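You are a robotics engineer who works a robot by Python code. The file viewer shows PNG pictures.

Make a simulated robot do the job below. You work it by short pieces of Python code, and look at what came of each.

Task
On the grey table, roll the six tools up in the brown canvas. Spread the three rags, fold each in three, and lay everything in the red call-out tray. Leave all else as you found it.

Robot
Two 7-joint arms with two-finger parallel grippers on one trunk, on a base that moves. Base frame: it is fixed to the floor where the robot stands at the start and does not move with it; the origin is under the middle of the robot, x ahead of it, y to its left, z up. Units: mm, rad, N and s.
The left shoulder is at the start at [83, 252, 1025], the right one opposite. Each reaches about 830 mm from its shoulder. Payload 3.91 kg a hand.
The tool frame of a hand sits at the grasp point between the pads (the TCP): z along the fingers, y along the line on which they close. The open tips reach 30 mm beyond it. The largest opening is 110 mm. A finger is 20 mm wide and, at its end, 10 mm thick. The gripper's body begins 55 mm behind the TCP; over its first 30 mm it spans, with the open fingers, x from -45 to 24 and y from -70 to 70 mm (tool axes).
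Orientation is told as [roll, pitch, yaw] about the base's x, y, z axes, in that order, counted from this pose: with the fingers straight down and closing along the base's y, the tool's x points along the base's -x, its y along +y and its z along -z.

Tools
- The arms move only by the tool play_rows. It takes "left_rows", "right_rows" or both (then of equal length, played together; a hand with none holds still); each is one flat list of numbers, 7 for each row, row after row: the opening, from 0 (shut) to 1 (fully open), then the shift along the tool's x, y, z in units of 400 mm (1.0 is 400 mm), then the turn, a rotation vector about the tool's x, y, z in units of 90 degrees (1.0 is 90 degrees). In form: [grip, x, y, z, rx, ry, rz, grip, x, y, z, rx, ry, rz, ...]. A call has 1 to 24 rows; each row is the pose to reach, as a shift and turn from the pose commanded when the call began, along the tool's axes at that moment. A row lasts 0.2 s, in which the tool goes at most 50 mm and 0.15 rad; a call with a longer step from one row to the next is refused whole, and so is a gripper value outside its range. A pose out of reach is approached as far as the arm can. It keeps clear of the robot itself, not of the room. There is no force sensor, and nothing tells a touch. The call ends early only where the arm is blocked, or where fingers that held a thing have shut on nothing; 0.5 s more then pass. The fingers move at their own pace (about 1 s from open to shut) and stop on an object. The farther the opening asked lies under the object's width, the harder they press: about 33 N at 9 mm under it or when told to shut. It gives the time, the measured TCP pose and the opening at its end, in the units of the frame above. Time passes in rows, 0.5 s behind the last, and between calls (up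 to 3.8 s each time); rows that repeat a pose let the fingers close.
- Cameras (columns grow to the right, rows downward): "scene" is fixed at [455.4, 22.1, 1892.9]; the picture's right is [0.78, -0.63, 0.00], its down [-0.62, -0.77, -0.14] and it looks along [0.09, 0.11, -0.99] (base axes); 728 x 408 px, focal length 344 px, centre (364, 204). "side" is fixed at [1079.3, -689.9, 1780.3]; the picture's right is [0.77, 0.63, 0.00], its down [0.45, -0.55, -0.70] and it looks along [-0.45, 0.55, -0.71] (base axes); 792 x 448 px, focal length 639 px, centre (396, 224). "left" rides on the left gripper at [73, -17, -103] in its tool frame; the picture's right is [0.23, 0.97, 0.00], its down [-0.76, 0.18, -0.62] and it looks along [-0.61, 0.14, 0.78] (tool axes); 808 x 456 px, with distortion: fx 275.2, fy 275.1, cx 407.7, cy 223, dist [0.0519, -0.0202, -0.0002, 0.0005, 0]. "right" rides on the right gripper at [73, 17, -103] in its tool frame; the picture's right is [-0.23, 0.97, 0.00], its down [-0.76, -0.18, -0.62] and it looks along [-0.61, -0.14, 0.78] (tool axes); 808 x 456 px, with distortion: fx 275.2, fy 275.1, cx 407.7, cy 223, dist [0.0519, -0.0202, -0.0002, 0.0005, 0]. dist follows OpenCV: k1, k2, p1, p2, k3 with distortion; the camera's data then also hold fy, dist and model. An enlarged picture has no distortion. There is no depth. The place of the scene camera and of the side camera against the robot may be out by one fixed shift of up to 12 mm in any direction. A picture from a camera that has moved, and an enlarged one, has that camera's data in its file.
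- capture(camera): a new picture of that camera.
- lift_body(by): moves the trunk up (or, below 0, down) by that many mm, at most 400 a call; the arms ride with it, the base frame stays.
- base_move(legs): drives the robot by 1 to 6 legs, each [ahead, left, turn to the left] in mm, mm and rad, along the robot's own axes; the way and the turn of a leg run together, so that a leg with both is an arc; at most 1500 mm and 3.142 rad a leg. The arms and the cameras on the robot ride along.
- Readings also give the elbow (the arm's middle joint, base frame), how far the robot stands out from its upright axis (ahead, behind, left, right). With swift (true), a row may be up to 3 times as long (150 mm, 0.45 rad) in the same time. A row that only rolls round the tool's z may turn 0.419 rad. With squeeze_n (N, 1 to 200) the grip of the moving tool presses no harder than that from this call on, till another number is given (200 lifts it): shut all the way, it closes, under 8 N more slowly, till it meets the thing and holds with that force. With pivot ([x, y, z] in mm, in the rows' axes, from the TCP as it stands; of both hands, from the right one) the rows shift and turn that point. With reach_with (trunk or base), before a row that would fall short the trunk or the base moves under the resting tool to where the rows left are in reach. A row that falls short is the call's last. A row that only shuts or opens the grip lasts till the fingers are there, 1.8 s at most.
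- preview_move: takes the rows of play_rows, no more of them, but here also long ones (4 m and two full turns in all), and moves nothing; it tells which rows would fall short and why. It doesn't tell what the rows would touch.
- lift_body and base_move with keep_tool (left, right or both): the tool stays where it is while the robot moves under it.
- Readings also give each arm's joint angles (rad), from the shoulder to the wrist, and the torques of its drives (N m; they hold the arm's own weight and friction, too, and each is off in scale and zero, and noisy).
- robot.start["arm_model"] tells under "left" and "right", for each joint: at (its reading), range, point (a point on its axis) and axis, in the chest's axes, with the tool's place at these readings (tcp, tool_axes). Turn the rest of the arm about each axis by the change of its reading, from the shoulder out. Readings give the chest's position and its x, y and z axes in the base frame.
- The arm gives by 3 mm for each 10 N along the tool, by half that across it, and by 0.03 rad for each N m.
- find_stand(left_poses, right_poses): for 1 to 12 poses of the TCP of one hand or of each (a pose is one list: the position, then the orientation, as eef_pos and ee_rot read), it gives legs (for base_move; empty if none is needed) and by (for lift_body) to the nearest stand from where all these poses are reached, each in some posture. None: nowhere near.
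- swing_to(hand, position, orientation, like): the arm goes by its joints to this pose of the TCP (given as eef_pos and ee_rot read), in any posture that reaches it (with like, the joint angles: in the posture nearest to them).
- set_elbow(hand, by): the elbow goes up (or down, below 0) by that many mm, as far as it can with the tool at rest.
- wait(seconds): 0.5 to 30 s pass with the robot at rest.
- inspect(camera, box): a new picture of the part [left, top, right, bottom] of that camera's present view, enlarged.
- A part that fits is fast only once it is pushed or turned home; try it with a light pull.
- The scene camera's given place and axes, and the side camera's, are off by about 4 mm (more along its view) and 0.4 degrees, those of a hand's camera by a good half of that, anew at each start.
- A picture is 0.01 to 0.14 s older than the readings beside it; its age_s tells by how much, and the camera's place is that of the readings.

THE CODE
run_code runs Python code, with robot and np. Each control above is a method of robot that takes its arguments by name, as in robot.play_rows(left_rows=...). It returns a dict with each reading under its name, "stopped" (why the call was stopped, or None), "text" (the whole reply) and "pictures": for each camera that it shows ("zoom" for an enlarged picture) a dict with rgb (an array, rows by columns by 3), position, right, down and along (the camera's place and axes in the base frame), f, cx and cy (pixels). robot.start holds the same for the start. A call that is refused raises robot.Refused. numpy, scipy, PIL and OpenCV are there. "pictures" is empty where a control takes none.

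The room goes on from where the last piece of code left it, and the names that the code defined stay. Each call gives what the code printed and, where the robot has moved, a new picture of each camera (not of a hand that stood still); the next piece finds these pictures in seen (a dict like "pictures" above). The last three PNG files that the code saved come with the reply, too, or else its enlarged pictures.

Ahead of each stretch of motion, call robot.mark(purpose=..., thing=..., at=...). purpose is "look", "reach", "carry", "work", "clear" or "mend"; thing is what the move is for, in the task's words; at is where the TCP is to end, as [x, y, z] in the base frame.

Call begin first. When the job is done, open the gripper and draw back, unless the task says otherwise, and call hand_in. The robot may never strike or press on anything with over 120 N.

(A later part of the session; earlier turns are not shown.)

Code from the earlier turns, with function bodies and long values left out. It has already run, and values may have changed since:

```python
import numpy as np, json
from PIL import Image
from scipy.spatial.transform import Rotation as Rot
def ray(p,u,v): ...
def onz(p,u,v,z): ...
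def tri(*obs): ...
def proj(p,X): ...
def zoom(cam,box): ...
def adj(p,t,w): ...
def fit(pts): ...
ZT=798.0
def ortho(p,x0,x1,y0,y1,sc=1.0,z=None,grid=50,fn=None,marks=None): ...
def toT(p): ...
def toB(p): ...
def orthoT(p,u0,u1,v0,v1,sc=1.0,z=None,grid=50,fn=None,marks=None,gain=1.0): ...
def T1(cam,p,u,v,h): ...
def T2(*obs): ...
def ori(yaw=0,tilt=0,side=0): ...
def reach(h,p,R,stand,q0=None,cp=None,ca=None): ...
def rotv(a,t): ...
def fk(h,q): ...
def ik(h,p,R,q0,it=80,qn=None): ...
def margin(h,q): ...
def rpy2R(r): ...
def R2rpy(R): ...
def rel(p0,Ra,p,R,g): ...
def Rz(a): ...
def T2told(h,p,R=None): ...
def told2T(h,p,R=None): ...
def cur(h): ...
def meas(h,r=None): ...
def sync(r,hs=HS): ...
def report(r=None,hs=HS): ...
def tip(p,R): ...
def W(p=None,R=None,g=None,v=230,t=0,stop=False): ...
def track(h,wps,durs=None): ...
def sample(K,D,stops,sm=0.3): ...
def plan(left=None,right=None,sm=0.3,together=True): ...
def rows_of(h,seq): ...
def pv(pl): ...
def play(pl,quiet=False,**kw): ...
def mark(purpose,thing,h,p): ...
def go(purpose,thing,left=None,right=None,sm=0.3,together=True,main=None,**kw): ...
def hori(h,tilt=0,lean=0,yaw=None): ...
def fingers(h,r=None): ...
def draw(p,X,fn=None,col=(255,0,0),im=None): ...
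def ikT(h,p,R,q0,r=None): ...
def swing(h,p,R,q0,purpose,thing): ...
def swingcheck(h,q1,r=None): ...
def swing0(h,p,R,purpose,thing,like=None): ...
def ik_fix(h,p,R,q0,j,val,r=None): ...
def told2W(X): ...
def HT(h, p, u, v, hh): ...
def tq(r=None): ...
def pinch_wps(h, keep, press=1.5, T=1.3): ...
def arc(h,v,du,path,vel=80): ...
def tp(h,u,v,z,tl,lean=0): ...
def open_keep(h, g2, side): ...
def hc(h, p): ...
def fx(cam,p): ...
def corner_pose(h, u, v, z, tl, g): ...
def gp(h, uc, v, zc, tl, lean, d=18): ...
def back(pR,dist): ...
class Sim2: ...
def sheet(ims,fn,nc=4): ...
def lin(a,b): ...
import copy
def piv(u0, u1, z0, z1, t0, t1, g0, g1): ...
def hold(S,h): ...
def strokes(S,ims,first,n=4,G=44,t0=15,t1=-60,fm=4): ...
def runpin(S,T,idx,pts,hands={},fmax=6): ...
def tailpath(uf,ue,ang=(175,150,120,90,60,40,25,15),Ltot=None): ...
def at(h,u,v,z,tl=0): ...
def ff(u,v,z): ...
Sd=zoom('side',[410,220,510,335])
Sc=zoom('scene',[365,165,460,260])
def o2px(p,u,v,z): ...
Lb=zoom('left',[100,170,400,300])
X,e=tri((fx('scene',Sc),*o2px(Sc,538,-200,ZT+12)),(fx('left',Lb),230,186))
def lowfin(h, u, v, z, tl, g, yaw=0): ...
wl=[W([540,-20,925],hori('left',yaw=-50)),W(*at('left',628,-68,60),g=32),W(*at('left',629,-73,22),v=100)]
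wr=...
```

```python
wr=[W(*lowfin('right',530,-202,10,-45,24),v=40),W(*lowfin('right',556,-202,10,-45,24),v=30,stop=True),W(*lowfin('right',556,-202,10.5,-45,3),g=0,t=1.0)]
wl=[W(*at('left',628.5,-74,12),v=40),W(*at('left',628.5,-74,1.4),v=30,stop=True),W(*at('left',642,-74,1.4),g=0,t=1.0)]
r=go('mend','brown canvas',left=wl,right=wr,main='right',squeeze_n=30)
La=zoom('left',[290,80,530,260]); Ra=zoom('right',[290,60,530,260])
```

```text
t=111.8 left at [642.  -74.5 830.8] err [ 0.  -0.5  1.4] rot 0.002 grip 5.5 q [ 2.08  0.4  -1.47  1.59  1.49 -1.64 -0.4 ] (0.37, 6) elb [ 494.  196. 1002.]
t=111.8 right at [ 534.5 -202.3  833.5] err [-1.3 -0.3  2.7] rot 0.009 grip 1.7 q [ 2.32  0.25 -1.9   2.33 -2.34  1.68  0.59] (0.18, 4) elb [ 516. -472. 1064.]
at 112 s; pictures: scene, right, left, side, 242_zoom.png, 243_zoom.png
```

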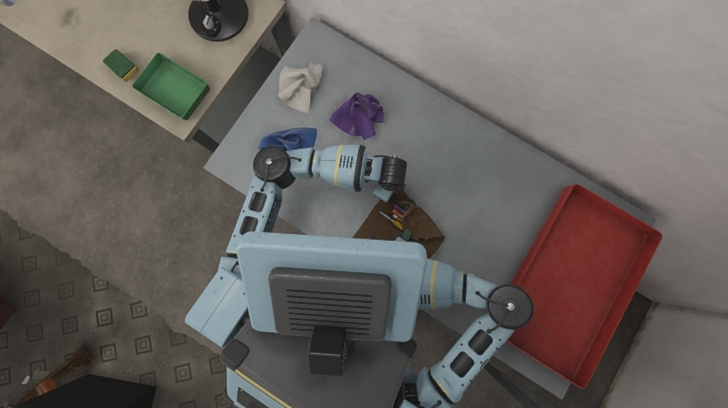

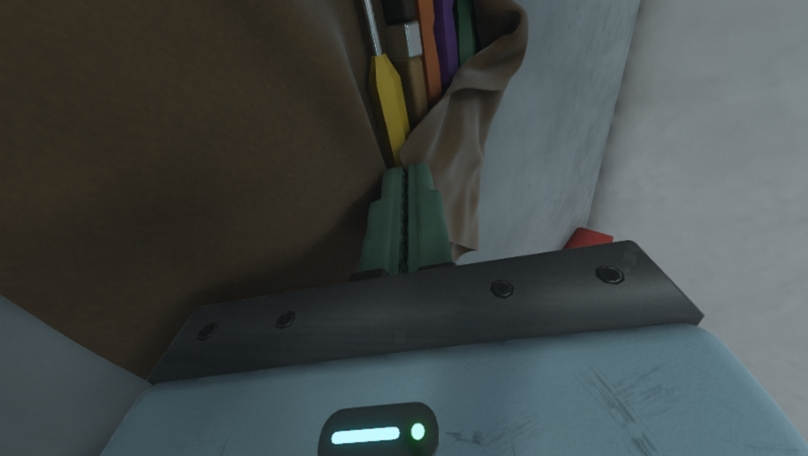

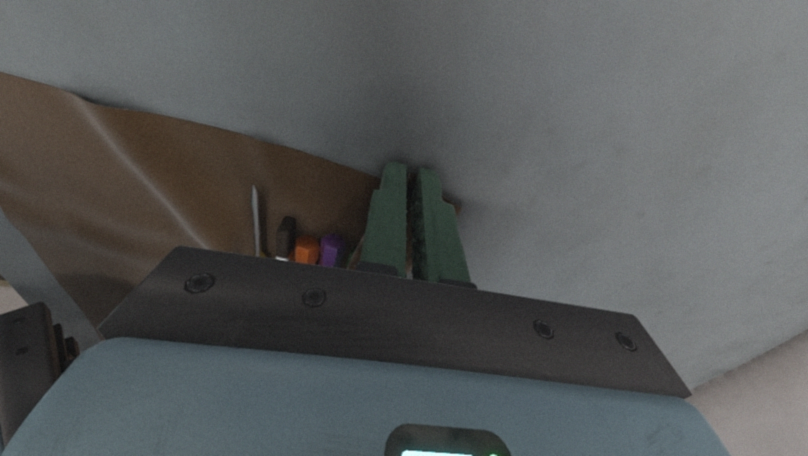

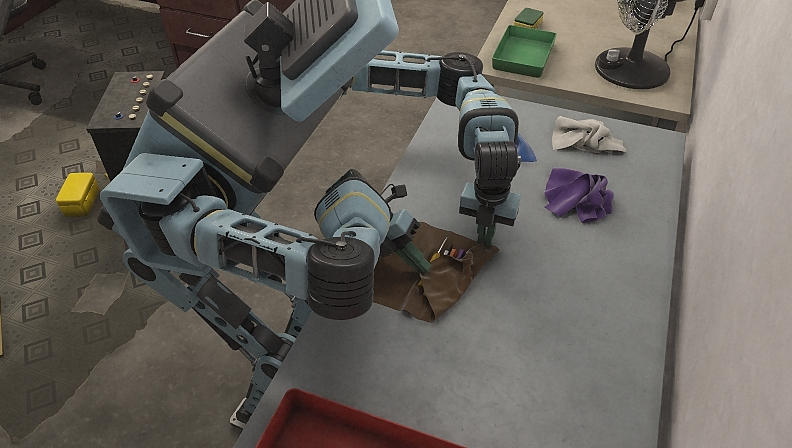

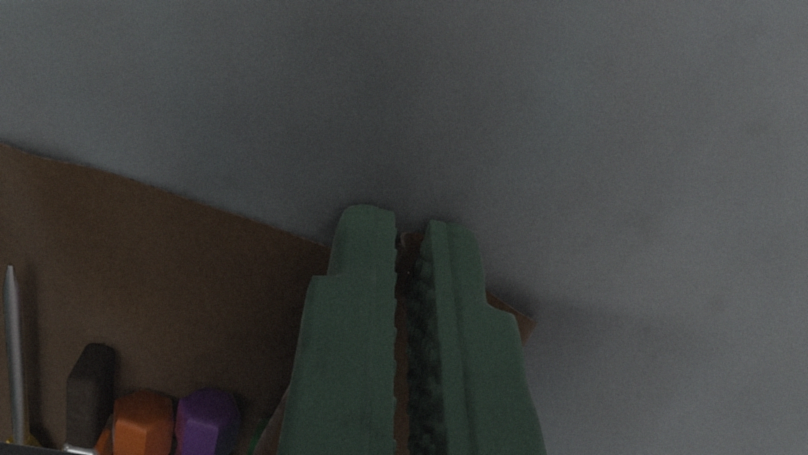

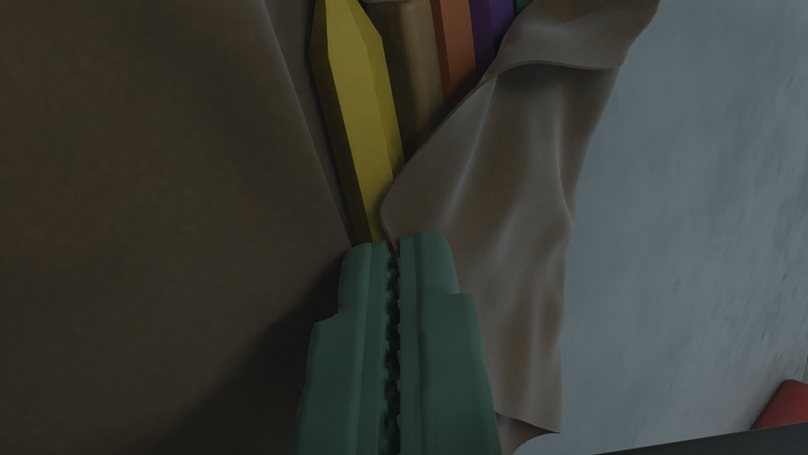

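```python
def hp(h,u,v,z,tl,yaw=0): R=Rz(np.radians(yaw))@hori(h,tl,yaw=-90); return tip([u,v,ZT+z],R),R
wl=[W(*hp('left',640,-74,18,-5),v=60),W(*hp('left',625,-76,42,-20),v=60),W(*hp('left',612,-82,48,-35),v=60)]
wr=[W(*hp('right',556,-206,34,-45),v=60),W(*hp('right',578,-255,52,-43,15),v=70),W(*hp('right',598,-304,52,-42,28),v=70)]
r=go('mend','brown canvas',left=wl,right=wr,main='right')
Sd=zoom('side',[400,210,520,335]); Sc=zoom('scene',[365,165,460,260]); orthoT(fx('scene',Sc),520,690,-330,-40,3,z=ZT+25,grid=20,fn='c.png',gain=1.6); Image.fromarray(Sd['rgb']).save('a.png')
```

```text
t=114.7 left at [593.7 -85.2 872. ] err [-1.1 -3.2  1.4] rot 0.016 grip 2.3 q [ 2.16  0.5  -1.56  2.17  0.96 -1.62  0.07] (0.34, 4) elb [ 484.  226. 1024.]
t=114.7 right at [ 579.9 -311.8  872.8] err [-0.4  1.7  0.5] rot 0.022 grip 1.7 q [ 2.52  0.92 -2.    2.41 -2.25  0.96 -0.3 ] (0.1, 4) elb [ 405. -667. 1088.]
at 115 s; pictures: scene, right, left, side, c.png, a.png
```

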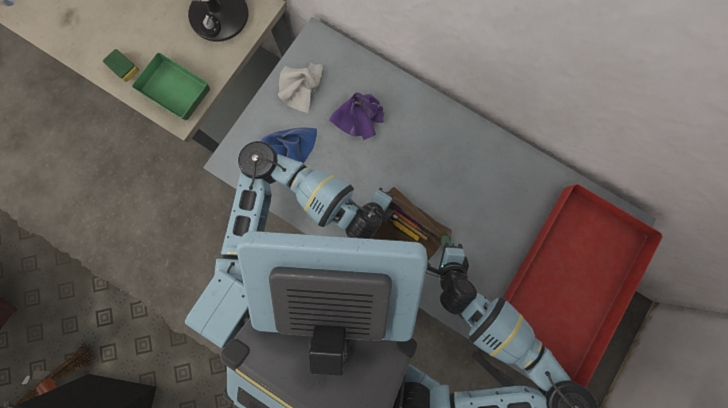

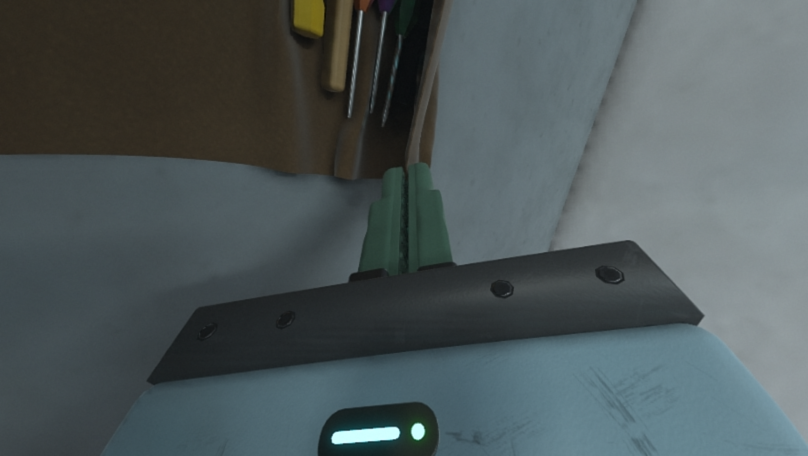

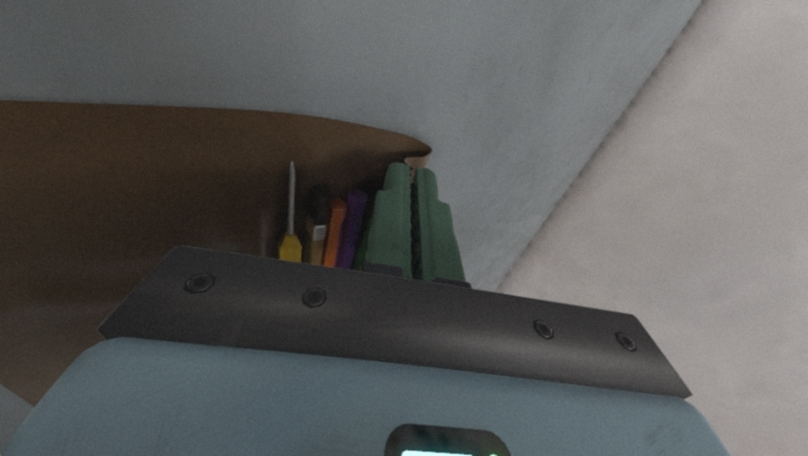

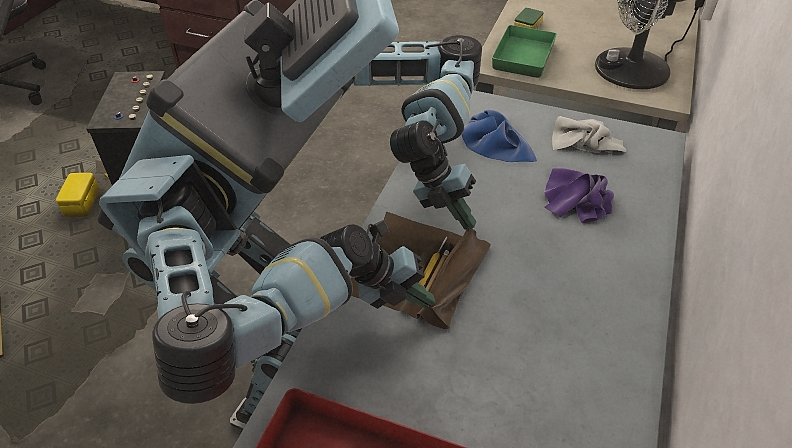

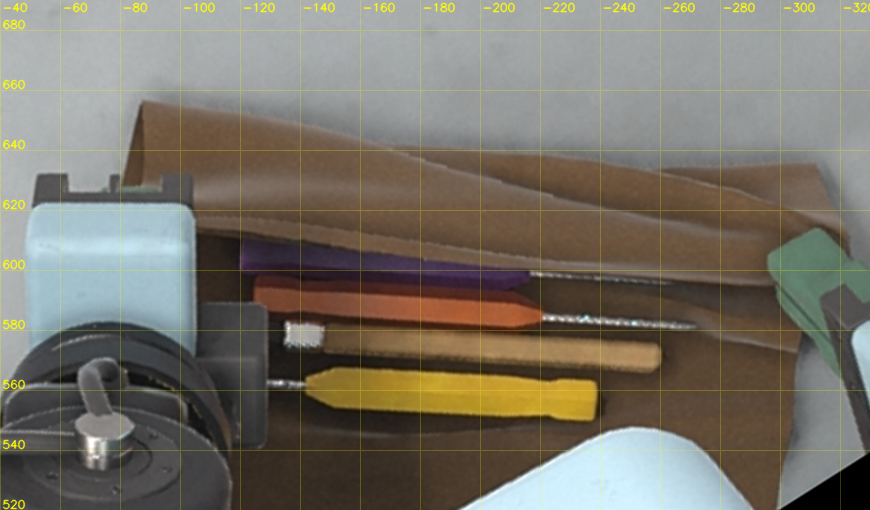

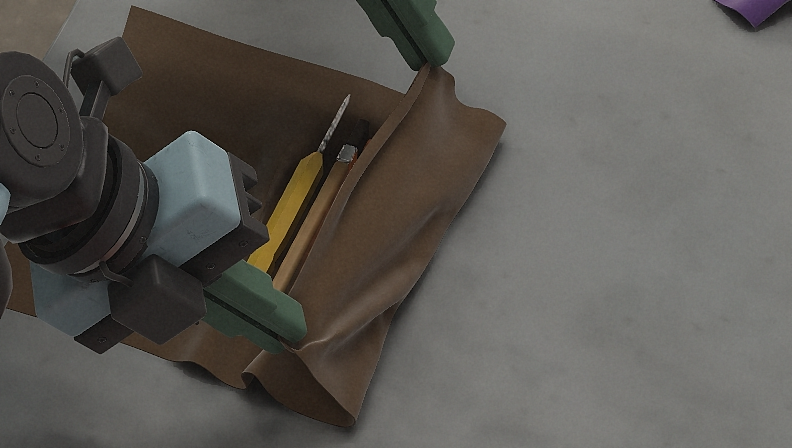

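```python
def mk(path,mu_cc=.9,mu_flat=.5):
    rods=[(560,10.7,7.5,25),(574,8.2,5,12),(587,10.7,7.5,25),(602.2,10.8,7.6,25),(617.3,10.7,7.5,25),(631,8.7,5.5,25)]
    S=Sim2(path,rods,mu_cc=mu_cc,mu_rr=.1,mu_cr=.03,mu_t=.45); N=S.N
    for k in (1,5): S.mu[:N,N+k]=mu_flat; S.mu[N+k,:N]=mu_flat
    return S
p0=[(590,62),(640,25),(644,9),(638,1.6),(405,1.6)]
ims=[]
S2=mk(p0); runpin(S2,1.2,0,[(555,30),(540,14),(541,4.8)]); ims.append(S2.pic('down'))
for u in (565,585,605,625,645):
    runpin(S2,.7,0,[(u,4.8)]); ims.append(S2.pic(str(u)))
    if u in(605,645): S3=copy.deepcopy(S2); S3.run(1.,{}); ims.append(S3.pic('free'))
print(S2.N*3); sheet(ims,'a.png')
```

```text
324
at 115 s; pictures: a.png
```

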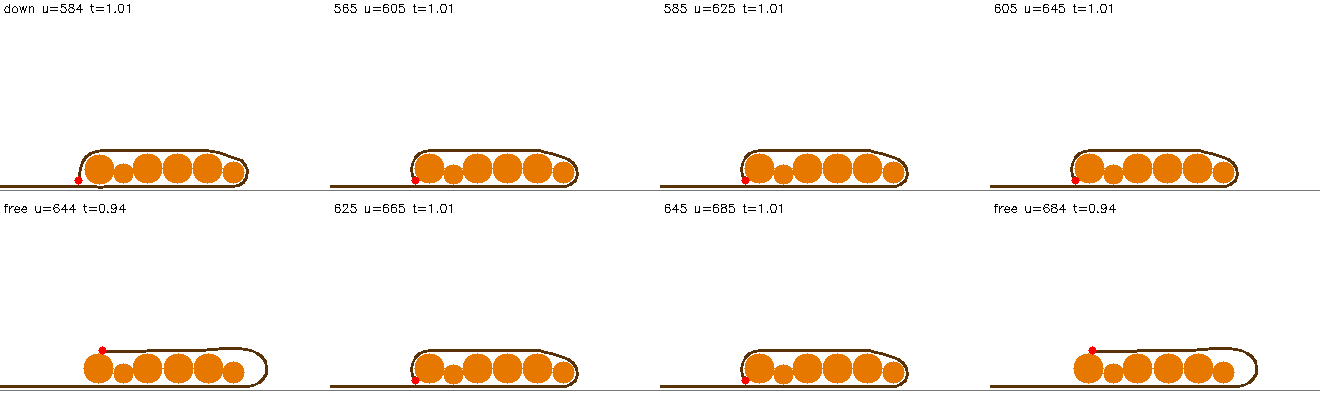

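```python
wl=[W(*hp('left',590,-82,40,-35),v=50),W(*hp('left',562,-81,19,-35),v=50)]
wr=[W(*hp('right',582,-297,42,-32,22),v=50),W(*hp('right',557,-296,20,-26,18),v=50)]
r=go('work','brown canvas',left=wl,right=wr,main='right')
Sd=zoom('side',[390,210,510,335]); Sc=zoom('scene',[365,165,460,260]); orthoT(fx('scene',Sc),520,690,-330,-40,3,z=ZT+15,grid=20,fn='c.png',gain=1.6); Image.fromarray(Sd['rgb']).save('a.png')
```

```text
t=116.8 left at [544.1 -81.7 842.5] err [-0.7 -0.7  0.9] rot 0.009 grip 2.3 q [ 2.11  0.49 -1.62  2.33  0.89 -1.69  0.22] (0.19, 4) elb [ 484.  224. 1007.]
t=116.8 right at [ 543.6 -300.2  845.1] err [-0.9 -0.2  0.1] rot 0.009 grip 1.7 q [ 2.54  0.74 -1.99  2.39 -1.97  1.16 -0.13] (0.12, 4) elb [ 442. -622. 1106.]
at 117 s; pictures: scene, right, left, side, c.png, a.png
```

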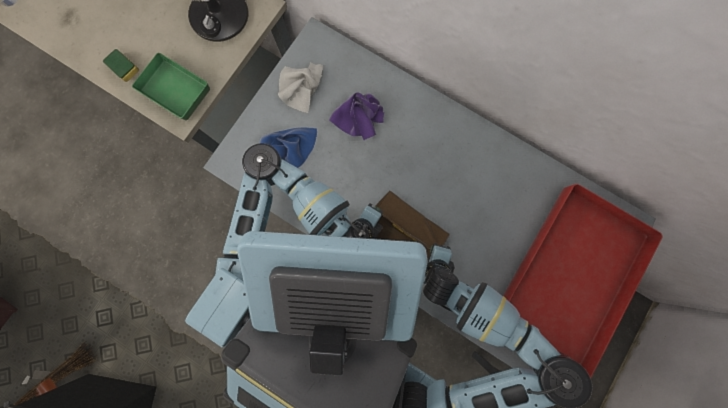

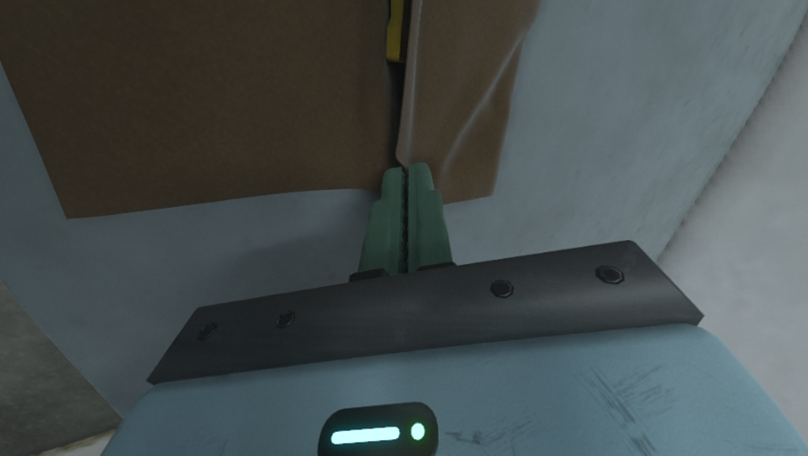

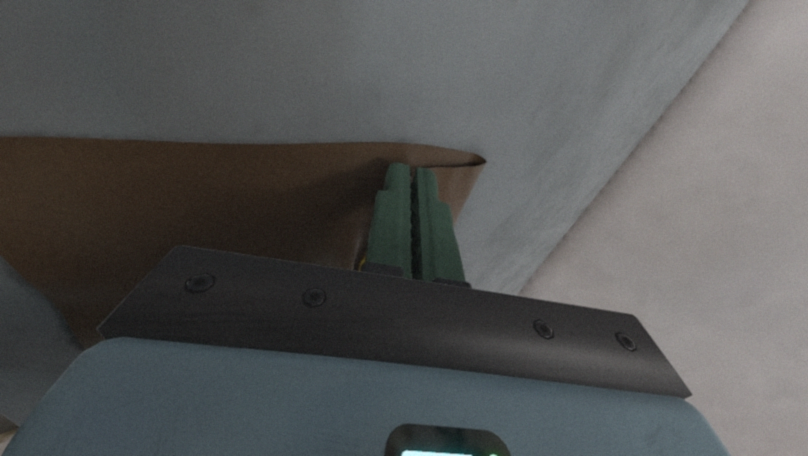

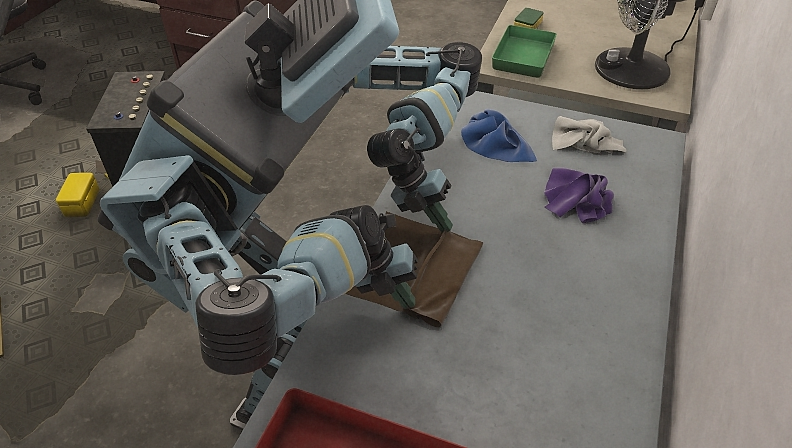

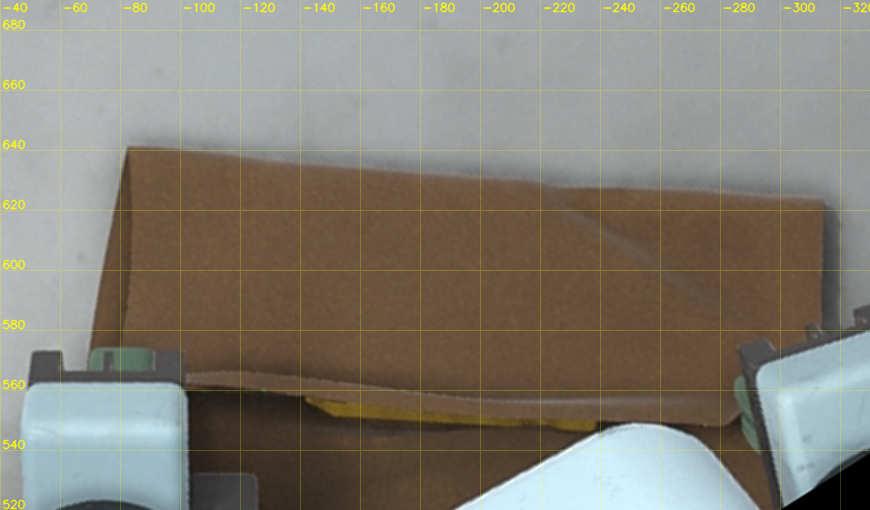

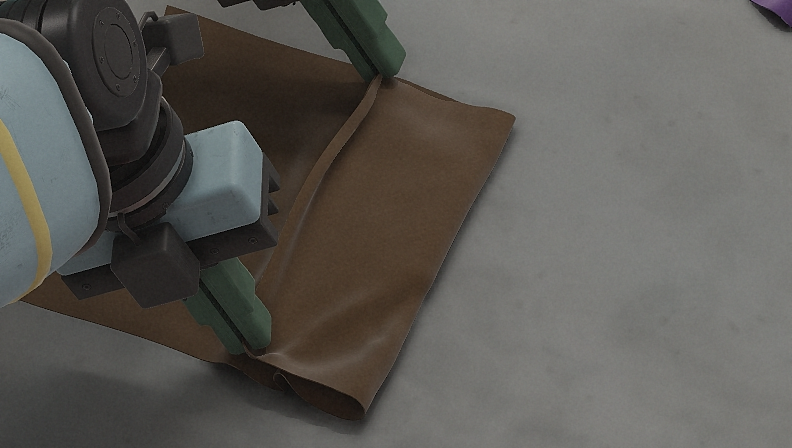

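```python
Rv=hori('left',yaw=0); w={}
for h,vv in(('left',-83),('right',-277)):
    p=open_keep(h,22,[0,0,-1]); R=cur(h)[1]; out=np.array([0,8. if h=='left' else -8.,0])
    t=p+30*R[:,2]
    w[h]=[W(p,g=22,t=0.5,stop=True),W(p+[-10,0,6]+out,v=60),W(*hp(h,t[0]-30,t[1]+out[1],60,-8,40 if h=='right' else 25)),W(tip([425,vv,ZT+50],Rv),Rv,30),W(tip([412,vv,ZT+24],Rv),v=100)]
r=go('reach','brown canvas',left=w['left'],right=w['right'])
Sc=zoom('scene',[365,165,460,260]); orthoT(fx('scene',Sc),520,690,-330,-40,3,z=ZT+15,grid=20,fn='c.png',gain=1.6)
```

```text
t=121.3 left at [411.9 -83.5 853.9] err [-0.1 -0.5  1.9] rot 0.006 grip 30.2 q [ 2.17  0.47 -1.51  2.4   1.62 -1.61  1.92] (0.12, 4) elb [ 488.  215. 1031.]
t=121.3 right at [ 411.6 -278.   852.1] err [-0.4 -1.   0.1] rot 0.006 grip 29.8 q [ 2.56  0.56 -1.85  2.48 -1.42  1.27 -1.28] (0.03, 4) elb [ 469. -570. 1128.]
at 121 s; pictures: scene, right, left, side, c.png
```

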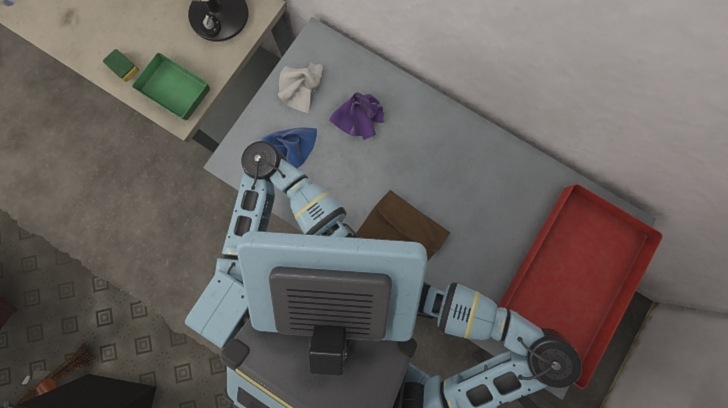

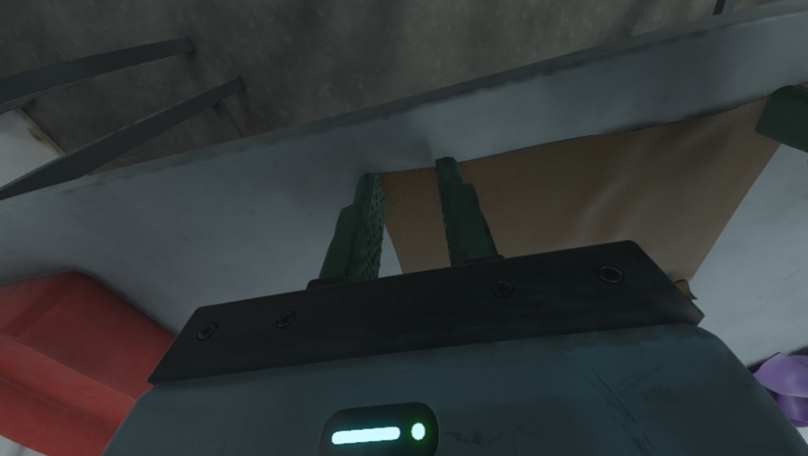

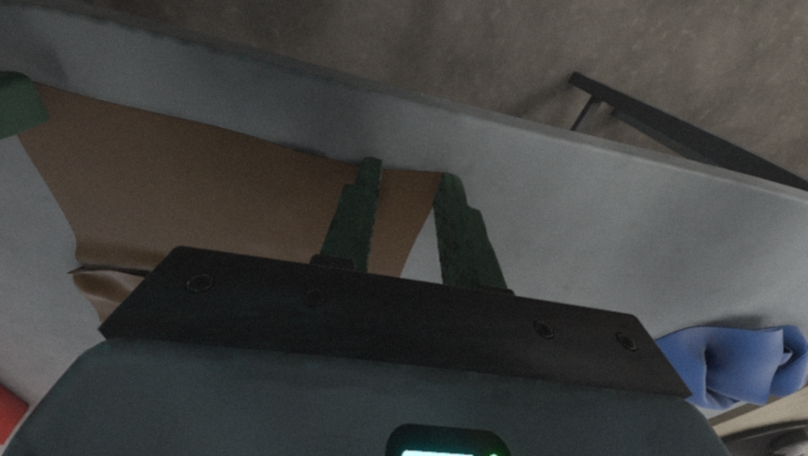

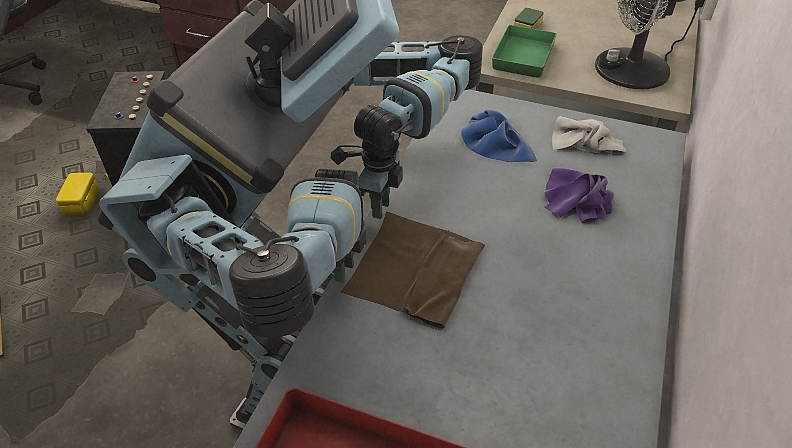

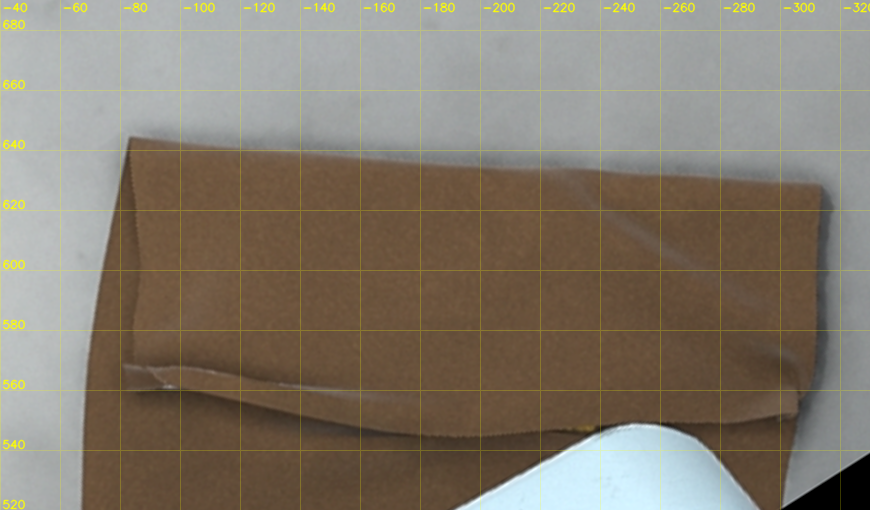

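```python
L=seen['left'];Rp=seen['right']
print('L near',HT('left',L,388,169,1.5),HT('left',L,425,171,1.5),'side',HT('left',L,428,216,1.5),HT('left',L,403,272,1.5))
print('R near',HT('right',Rp,388,172,1.5),HT('right',Rp,430,168,1.5),'side',HT('right',Rp,388,234,1.5),HT('right',Rp,402,272,1.5))
Sd=zoom('side',[330,200,440,320]); orthoT(fx('side',Sd),380,600,-330,-40,3,z=ZT+1.5,grid=20,fn='c.png',gain=1.4);
```

```text
L near [422.27 -94.47 799.5 ] [418.23 -71.39 799.5 ] side [452.23 -59.72 799.5 ] [514.76 -64.05 799.5 ]
R near [ 416.76 -292.72  799.5 ] [ 419.98 -266.47  799.5 ] side [ 466.52 -306.47  799.5 ] [ 509.96 -306.21  799.5 ]
at 121 s; pictures: c.png
```

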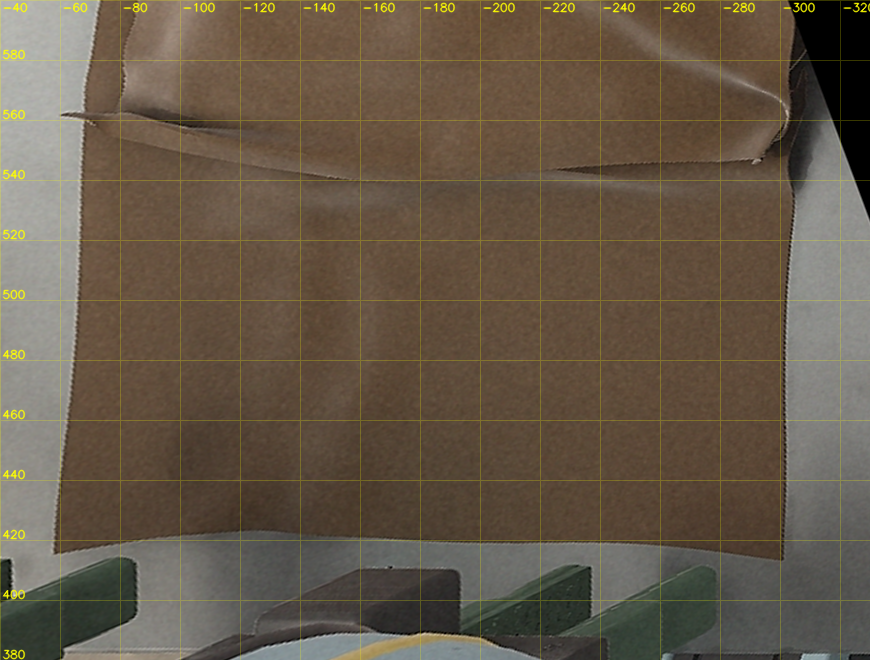

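```python
go('reach','brown canvas',left=[W(tip([423,-83,ZT+8],Rv),v=60),W(tip([423,-83,ZT-2],Rv),v=40)],right=[W(tip([422,-280,ZT+8],Rv),v=60),W(tip([422,-280,ZT-1.5],Rv),v=40)])
r=go('reach','brown canvas',left=pinch_wps('left',[0,-1,0],1.0),right=pinch_wps('right',[0,1,0],1.0),squeeze_n=30)
La=zoom('left',[290,80,530,260]); Ra=zoom('right',[290,80,530,260])
```

```text
t=122.6 left at [422.5 -83.9 830.3] err [-0.5 -0.9  4.3] rot 0.004 grip 30.2 q [ 2.13  0.48 -1.56  2.36  1.54 -1.59  1.88] (0.15, 4) elb [ 488.  219. 1015.]
t=122.6 right at [ 421.4 -280.8  828.6] err [-0.6 -0.8  2.1] rot 0.007 grip 29.8 q [ 2.52  0.56 -1.92  2.46 -1.5   1.24 -1.3 ] (0.05, 4) elb [ 473. -571. 1115.]
t=124.7 left at [423.  -95.7 830.1] err [0.  0.3 5.1] rot 0.003 grip 2.3 q [ 2.13  0.43 -1.56  2.34  1.54 -1.59  1.89] (0.18, 4) elb [ 492.  204. 1014.]
t=124.7 right at [ 421.7 -267.6  828.6] err [-0.3 -0.6  3.1] rot 0.004 grip 1.7 q [ 2.51  0.51 -1.9   2.43 -1.5   1.24 -1.27] (0.08, 4) elb [ 480. -556. 1114.]
at 125 s; pictures: scene, right, left, side, 264_zoom.png, 265_zoom.png
```

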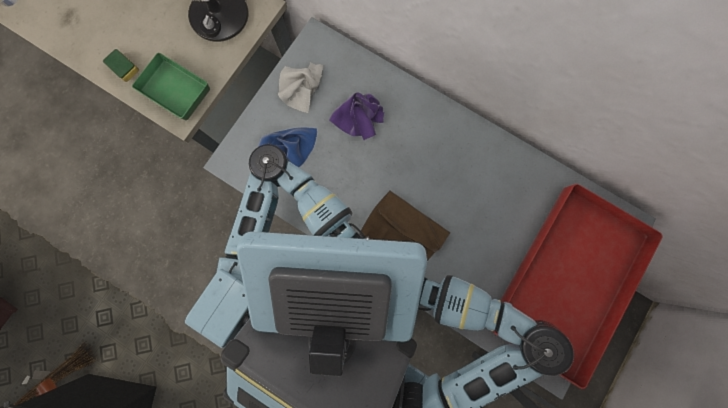

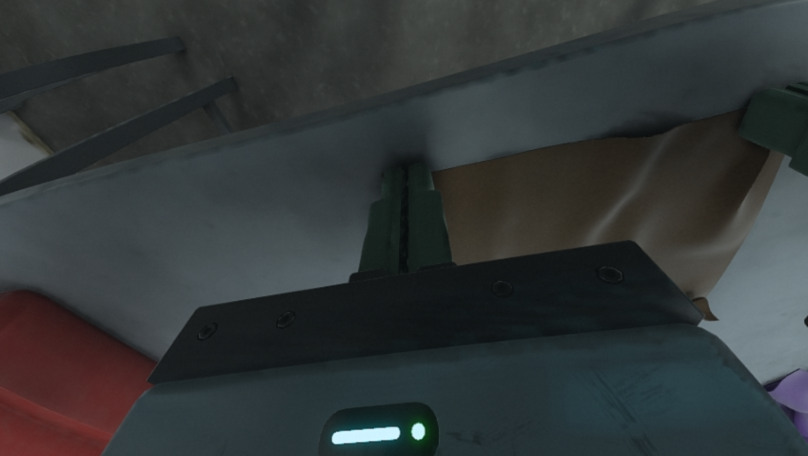

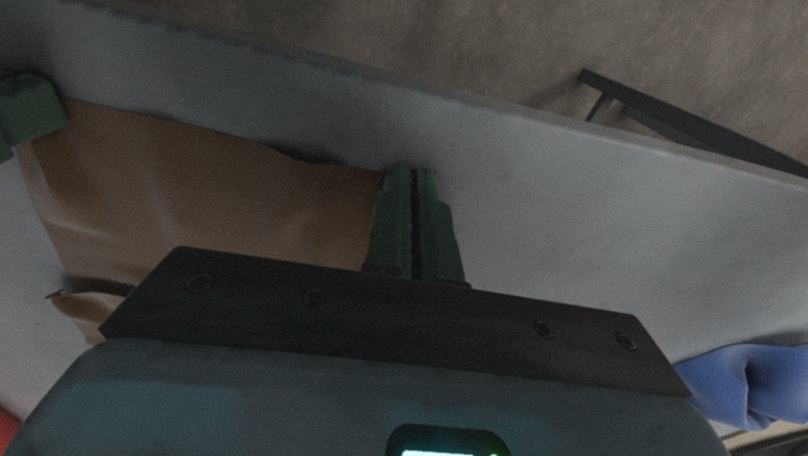

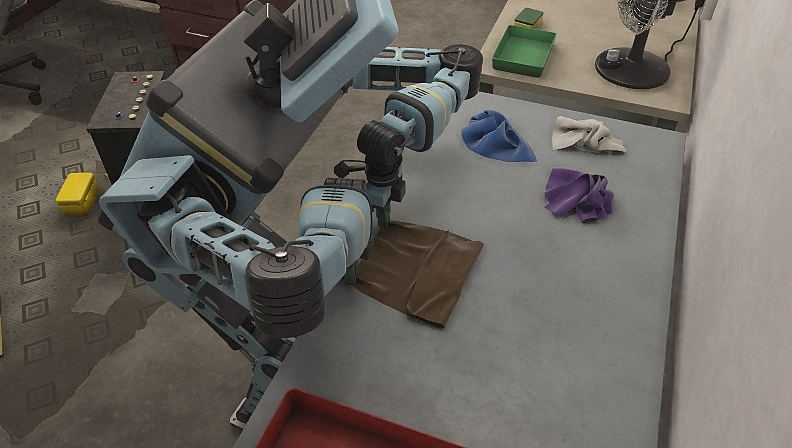

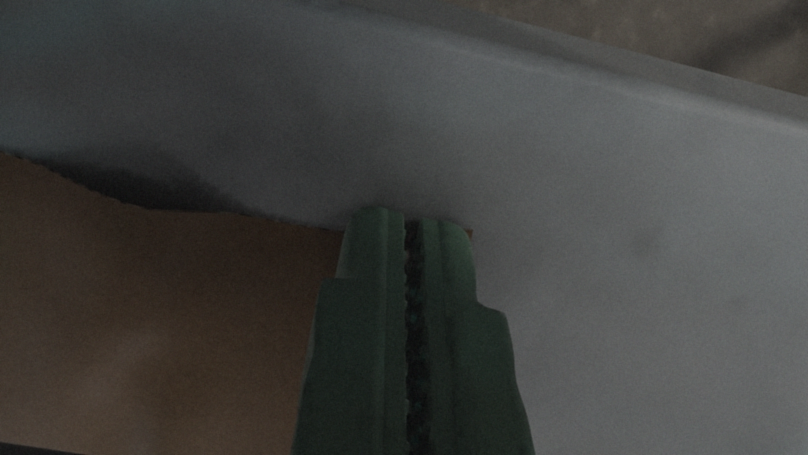

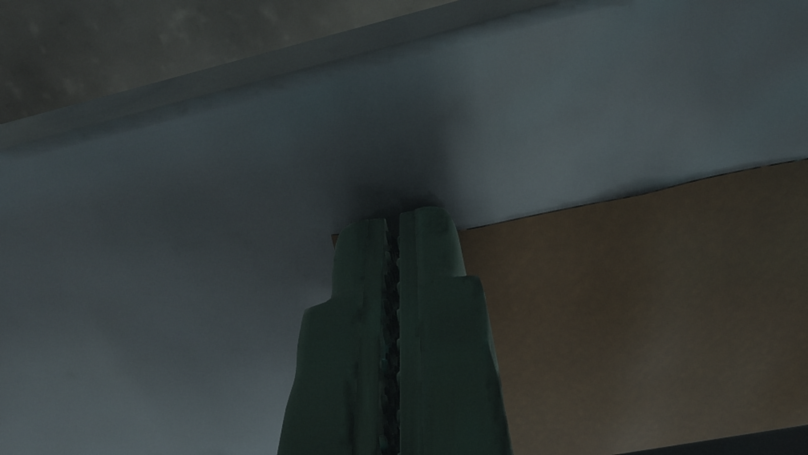

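```python
def pv_(h,u,v,z,tl,yaw=0): R=Rot.from_euler('y',tl,degrees=True).as_matrix()@hori(h,yaw=yaw); return tip([u,v,ZT+z],R),R
path=[(426,18,0),(440,55,0),(476,90,2),(530,108,5),(590,100,9),(636,70,12),(660,46,14),(686,28,15)]
def fold_w(h,v0,du): return [W(*pv_(h,u+du*k/7,v0-16*k/7,z,tl),v=110 if k<6 else 45) for k,(u,z,tl) in enumerate(path)]
r=go('work','brown canvas',left=fold_w('left',-96,0),right=fold_w('right',-267,-4))
Sd=zoom('side',[410,215,530,340]); Sc=zoom('scene',[365,165,460,260]); orthoT(fx('scene',Sc),520,720,-330,-40,3,z=ZT+15,grid=20,fn='c.png',gain=1.6); Image.fromarray(Sd['rgb']).save('a.png')
```

```text
t=129.9 left at [ 693.4 -112.   856. ] err [-0.4  0.   1. ] rot 0.007 grip 2.1 q [ 2.16  0.1  -1.5   0.94  1.72 -1.79  0.86] (0.22, 6) elb [ 513.   96. 1025.]
t=129.9 right at [ 689.6 -283.6  854.7] err [-0.1 -0.6 -0.3] rot 0.002 grip 1.7 q [ 2.34  0.31 -1.82  1.17 -1.15  1.63 -2.31] (0.38, 6) elb [ 512. -491. 1067.]
at 130 s; pictures: scene, right, left, side, c.png, a.png
```

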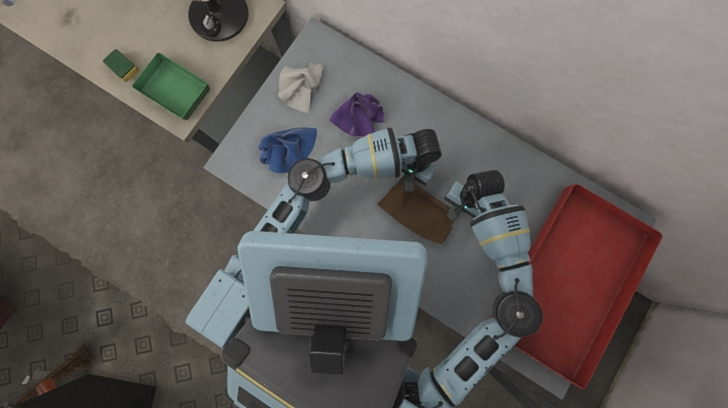

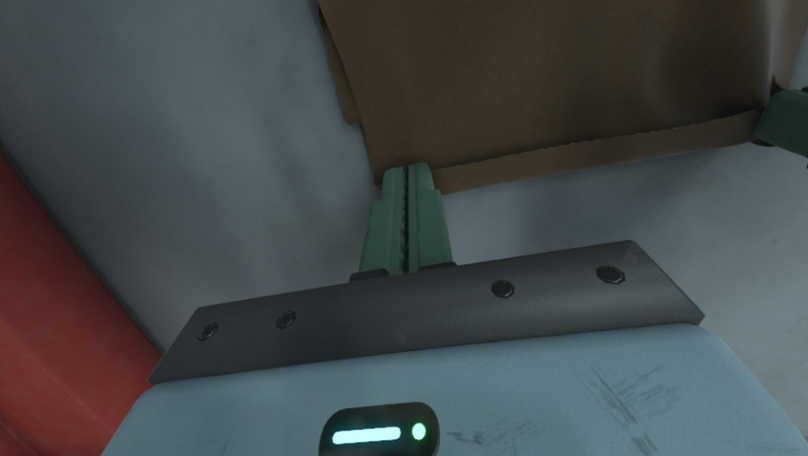

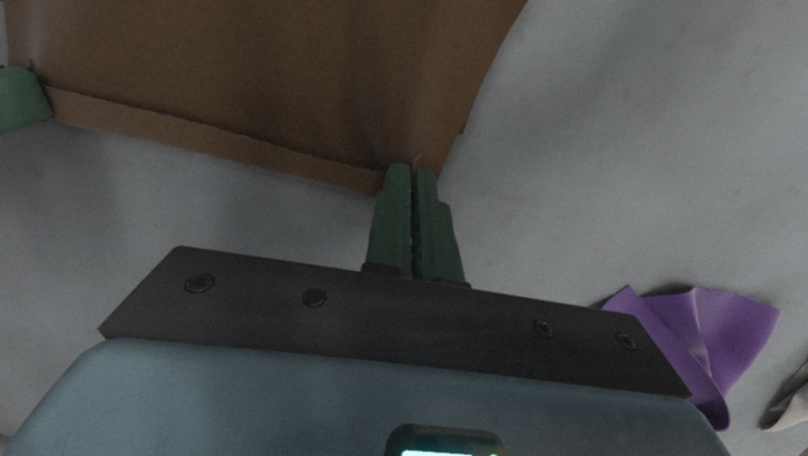

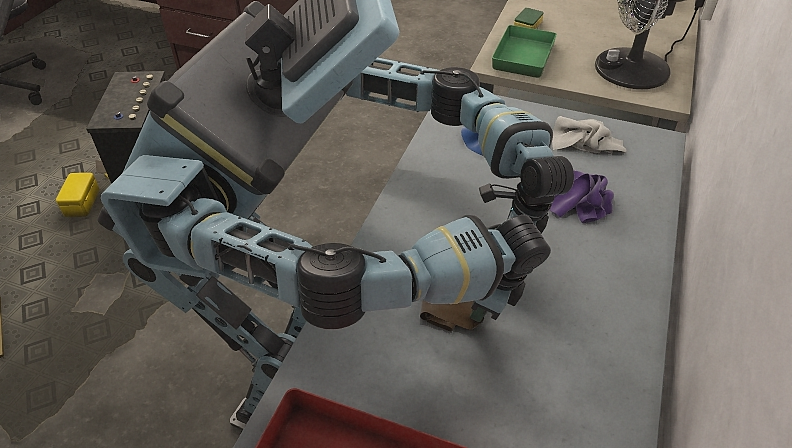

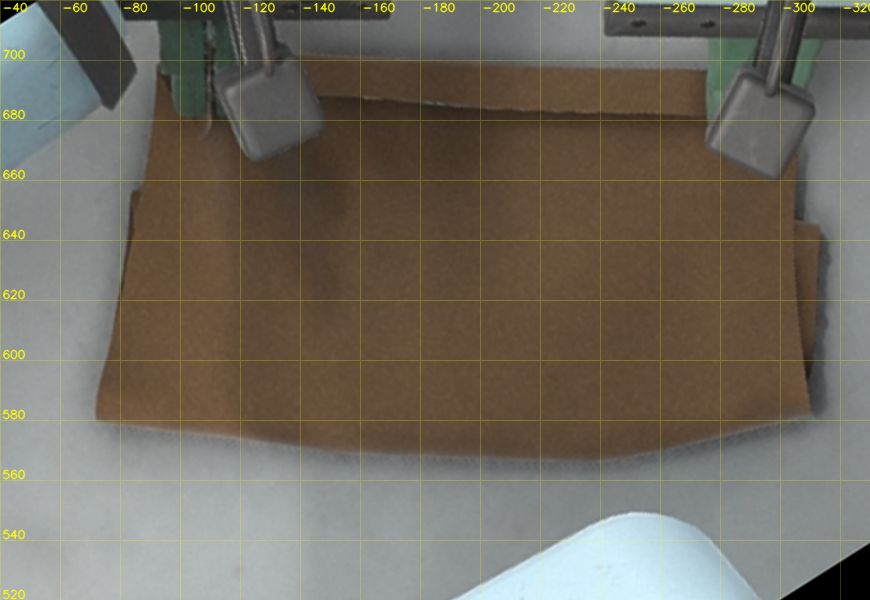

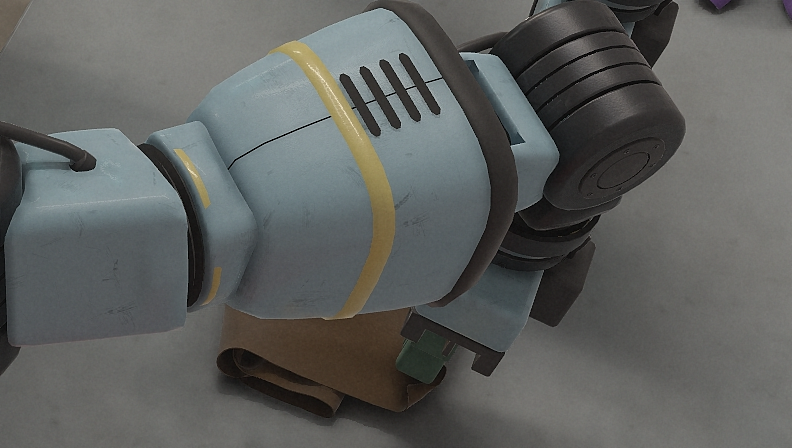

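```python
from PIL import Image
ps={c:robot.capture(camera=c)['pictures'][c] for c in ['scene','side','left','right']}
def sv(a,fn,s=1):
    im=Image.fromarray(np.asarray(a).astype(np.uint8))
    if s!=1: im=im.resize((int(im.width*s),int(im.height*s)),Image.LANCZOS)
    im.save(fn)
A=np.zeros((456*2,808*2,3),np.uint8)
A[:408,:728]=ps['scene']['rgb'];A[:448,808:808+792]=ps['side']['rgb'];A[456:,:808]=ps['left']['rgb'];A[456:,808:]=ps['right']['rgb']
sv(A,'/tmp/all.png')
```

```text
at 130 s; pictures: all.png
```

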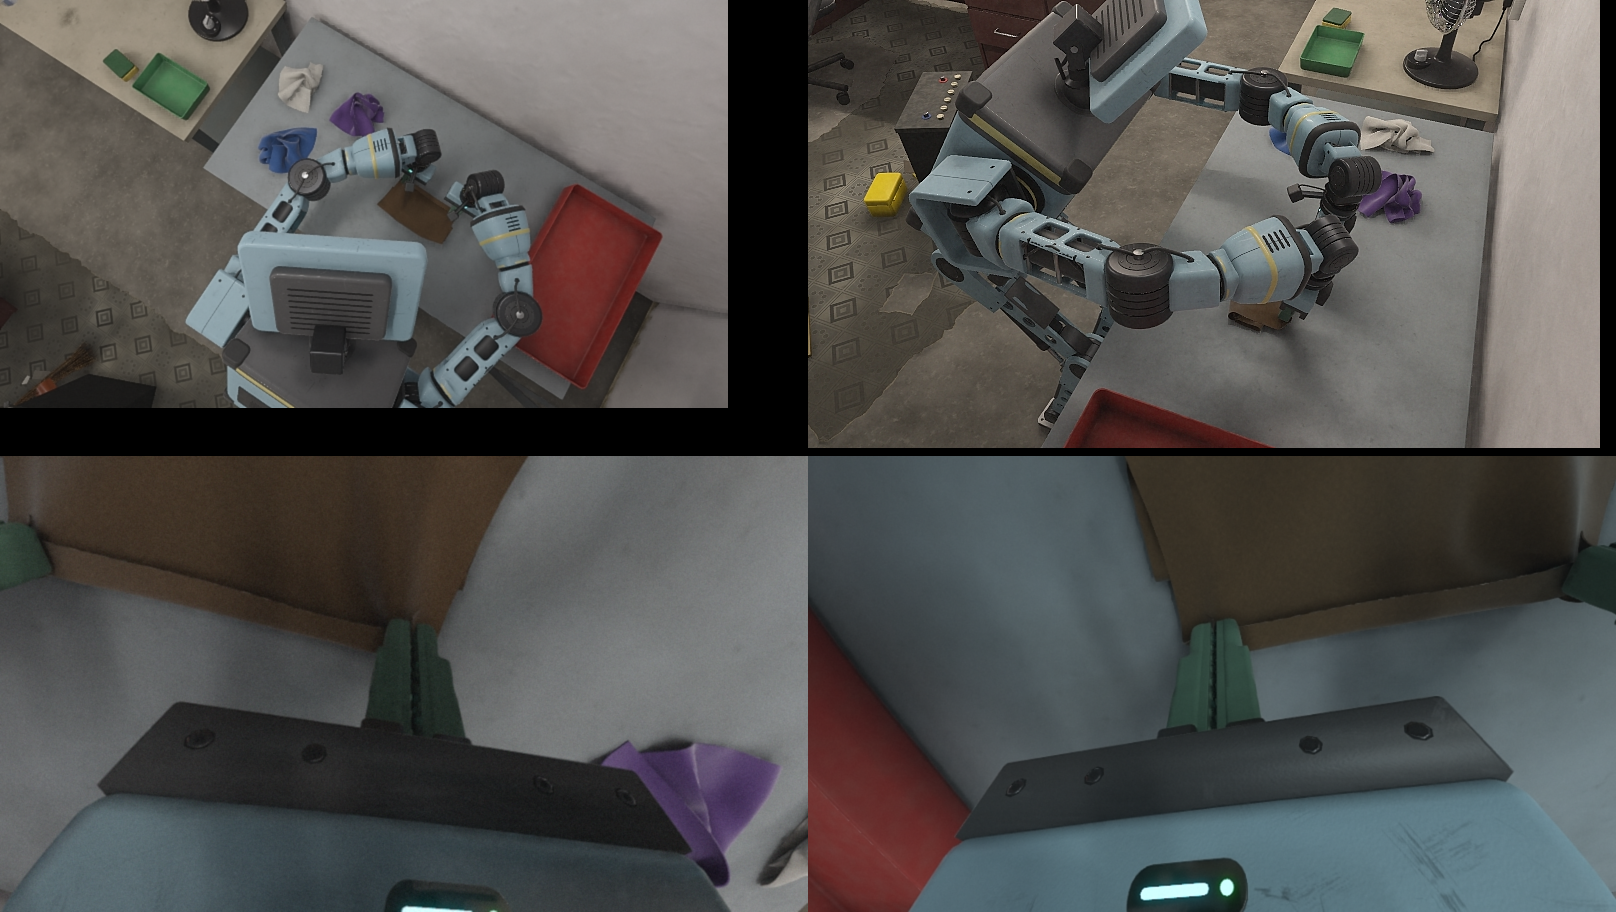

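```python
z1=zoom('side',[390,270,540,355]); z2=zoom('scene',[360,160,500,260]); z3=zoom('left',[280,90,540,240])
sv(z1['rgb'],'/tmp/z1.png'); sv(z2['rgb'],'/tmp/z2.png'); sv(z3['rgb'],'/tmp/z3.png')
print(z1['rgb'].shape)
```

```text
(448, 792, 3)
at 130 s; pictures: z1.png, z2.png, z3.png
```

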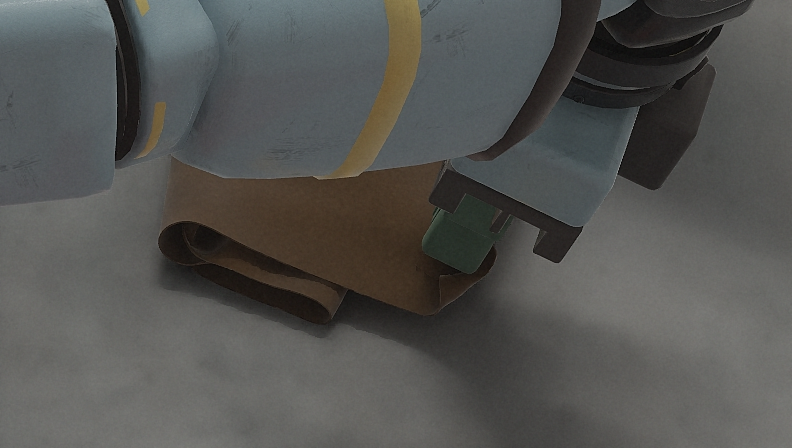

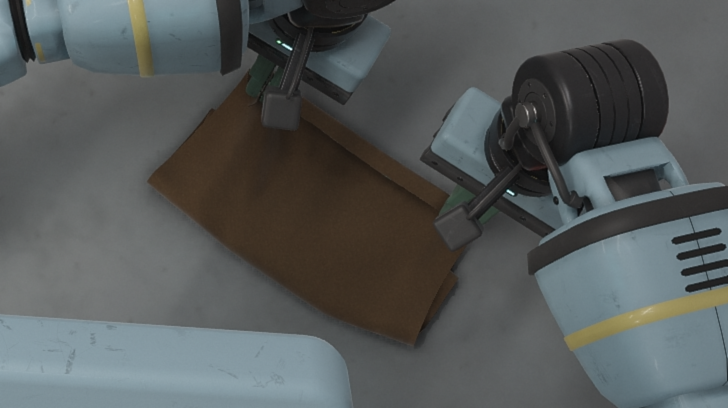

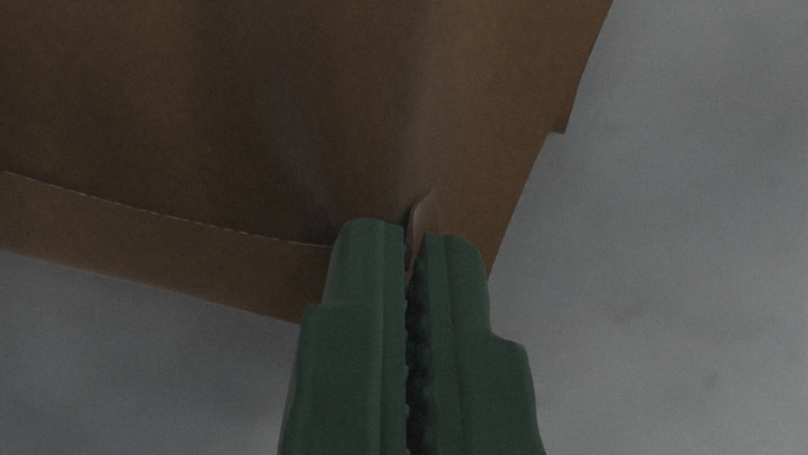

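```python
import os, glob
for d in ['/tmp','.']:
    fs=sorted(glob.glob(d+'/*.png'),key=os.path.getmtime)
    print([(os.path.basename(f),int(os.path.getmtime(f))%100000) for f in fs])
pics=[k for k,v in globals().items() if isinstance(v,dict) and 'rgb' in v]
print(pics)
```

```text
[('all.png', 36185), ('z1.png', 36196), ('z2.png', 36196), ('z3.png', 36196)]
[('o2.png', 33110), ('o1.png', 33343), ('b.png', 35075), ('c.png', 35813), ('a.png', 35814)]
['Z1', 'Z2', 'Z3', 'L1', 'R1', 'L2', 'Z4', 'Z5', 'Z6', 'Z7', 'Z8', 'Z9', 'Za', 'Zb', 'Zc', 'sc', 'sd', 'Zd', 'Ze', 'Zf', 'Zg', 'Zh', 'La', 'Sa', 'Ra', 'Sb', 'L', 'Rp', 'Sc', 'Sd', 'Se', 'Sf', 'Sg', 'Lb', 'Sd0', 'z1', 'z2', 'z3']
at 130 s; pictures: none, as the robot has not moved
```

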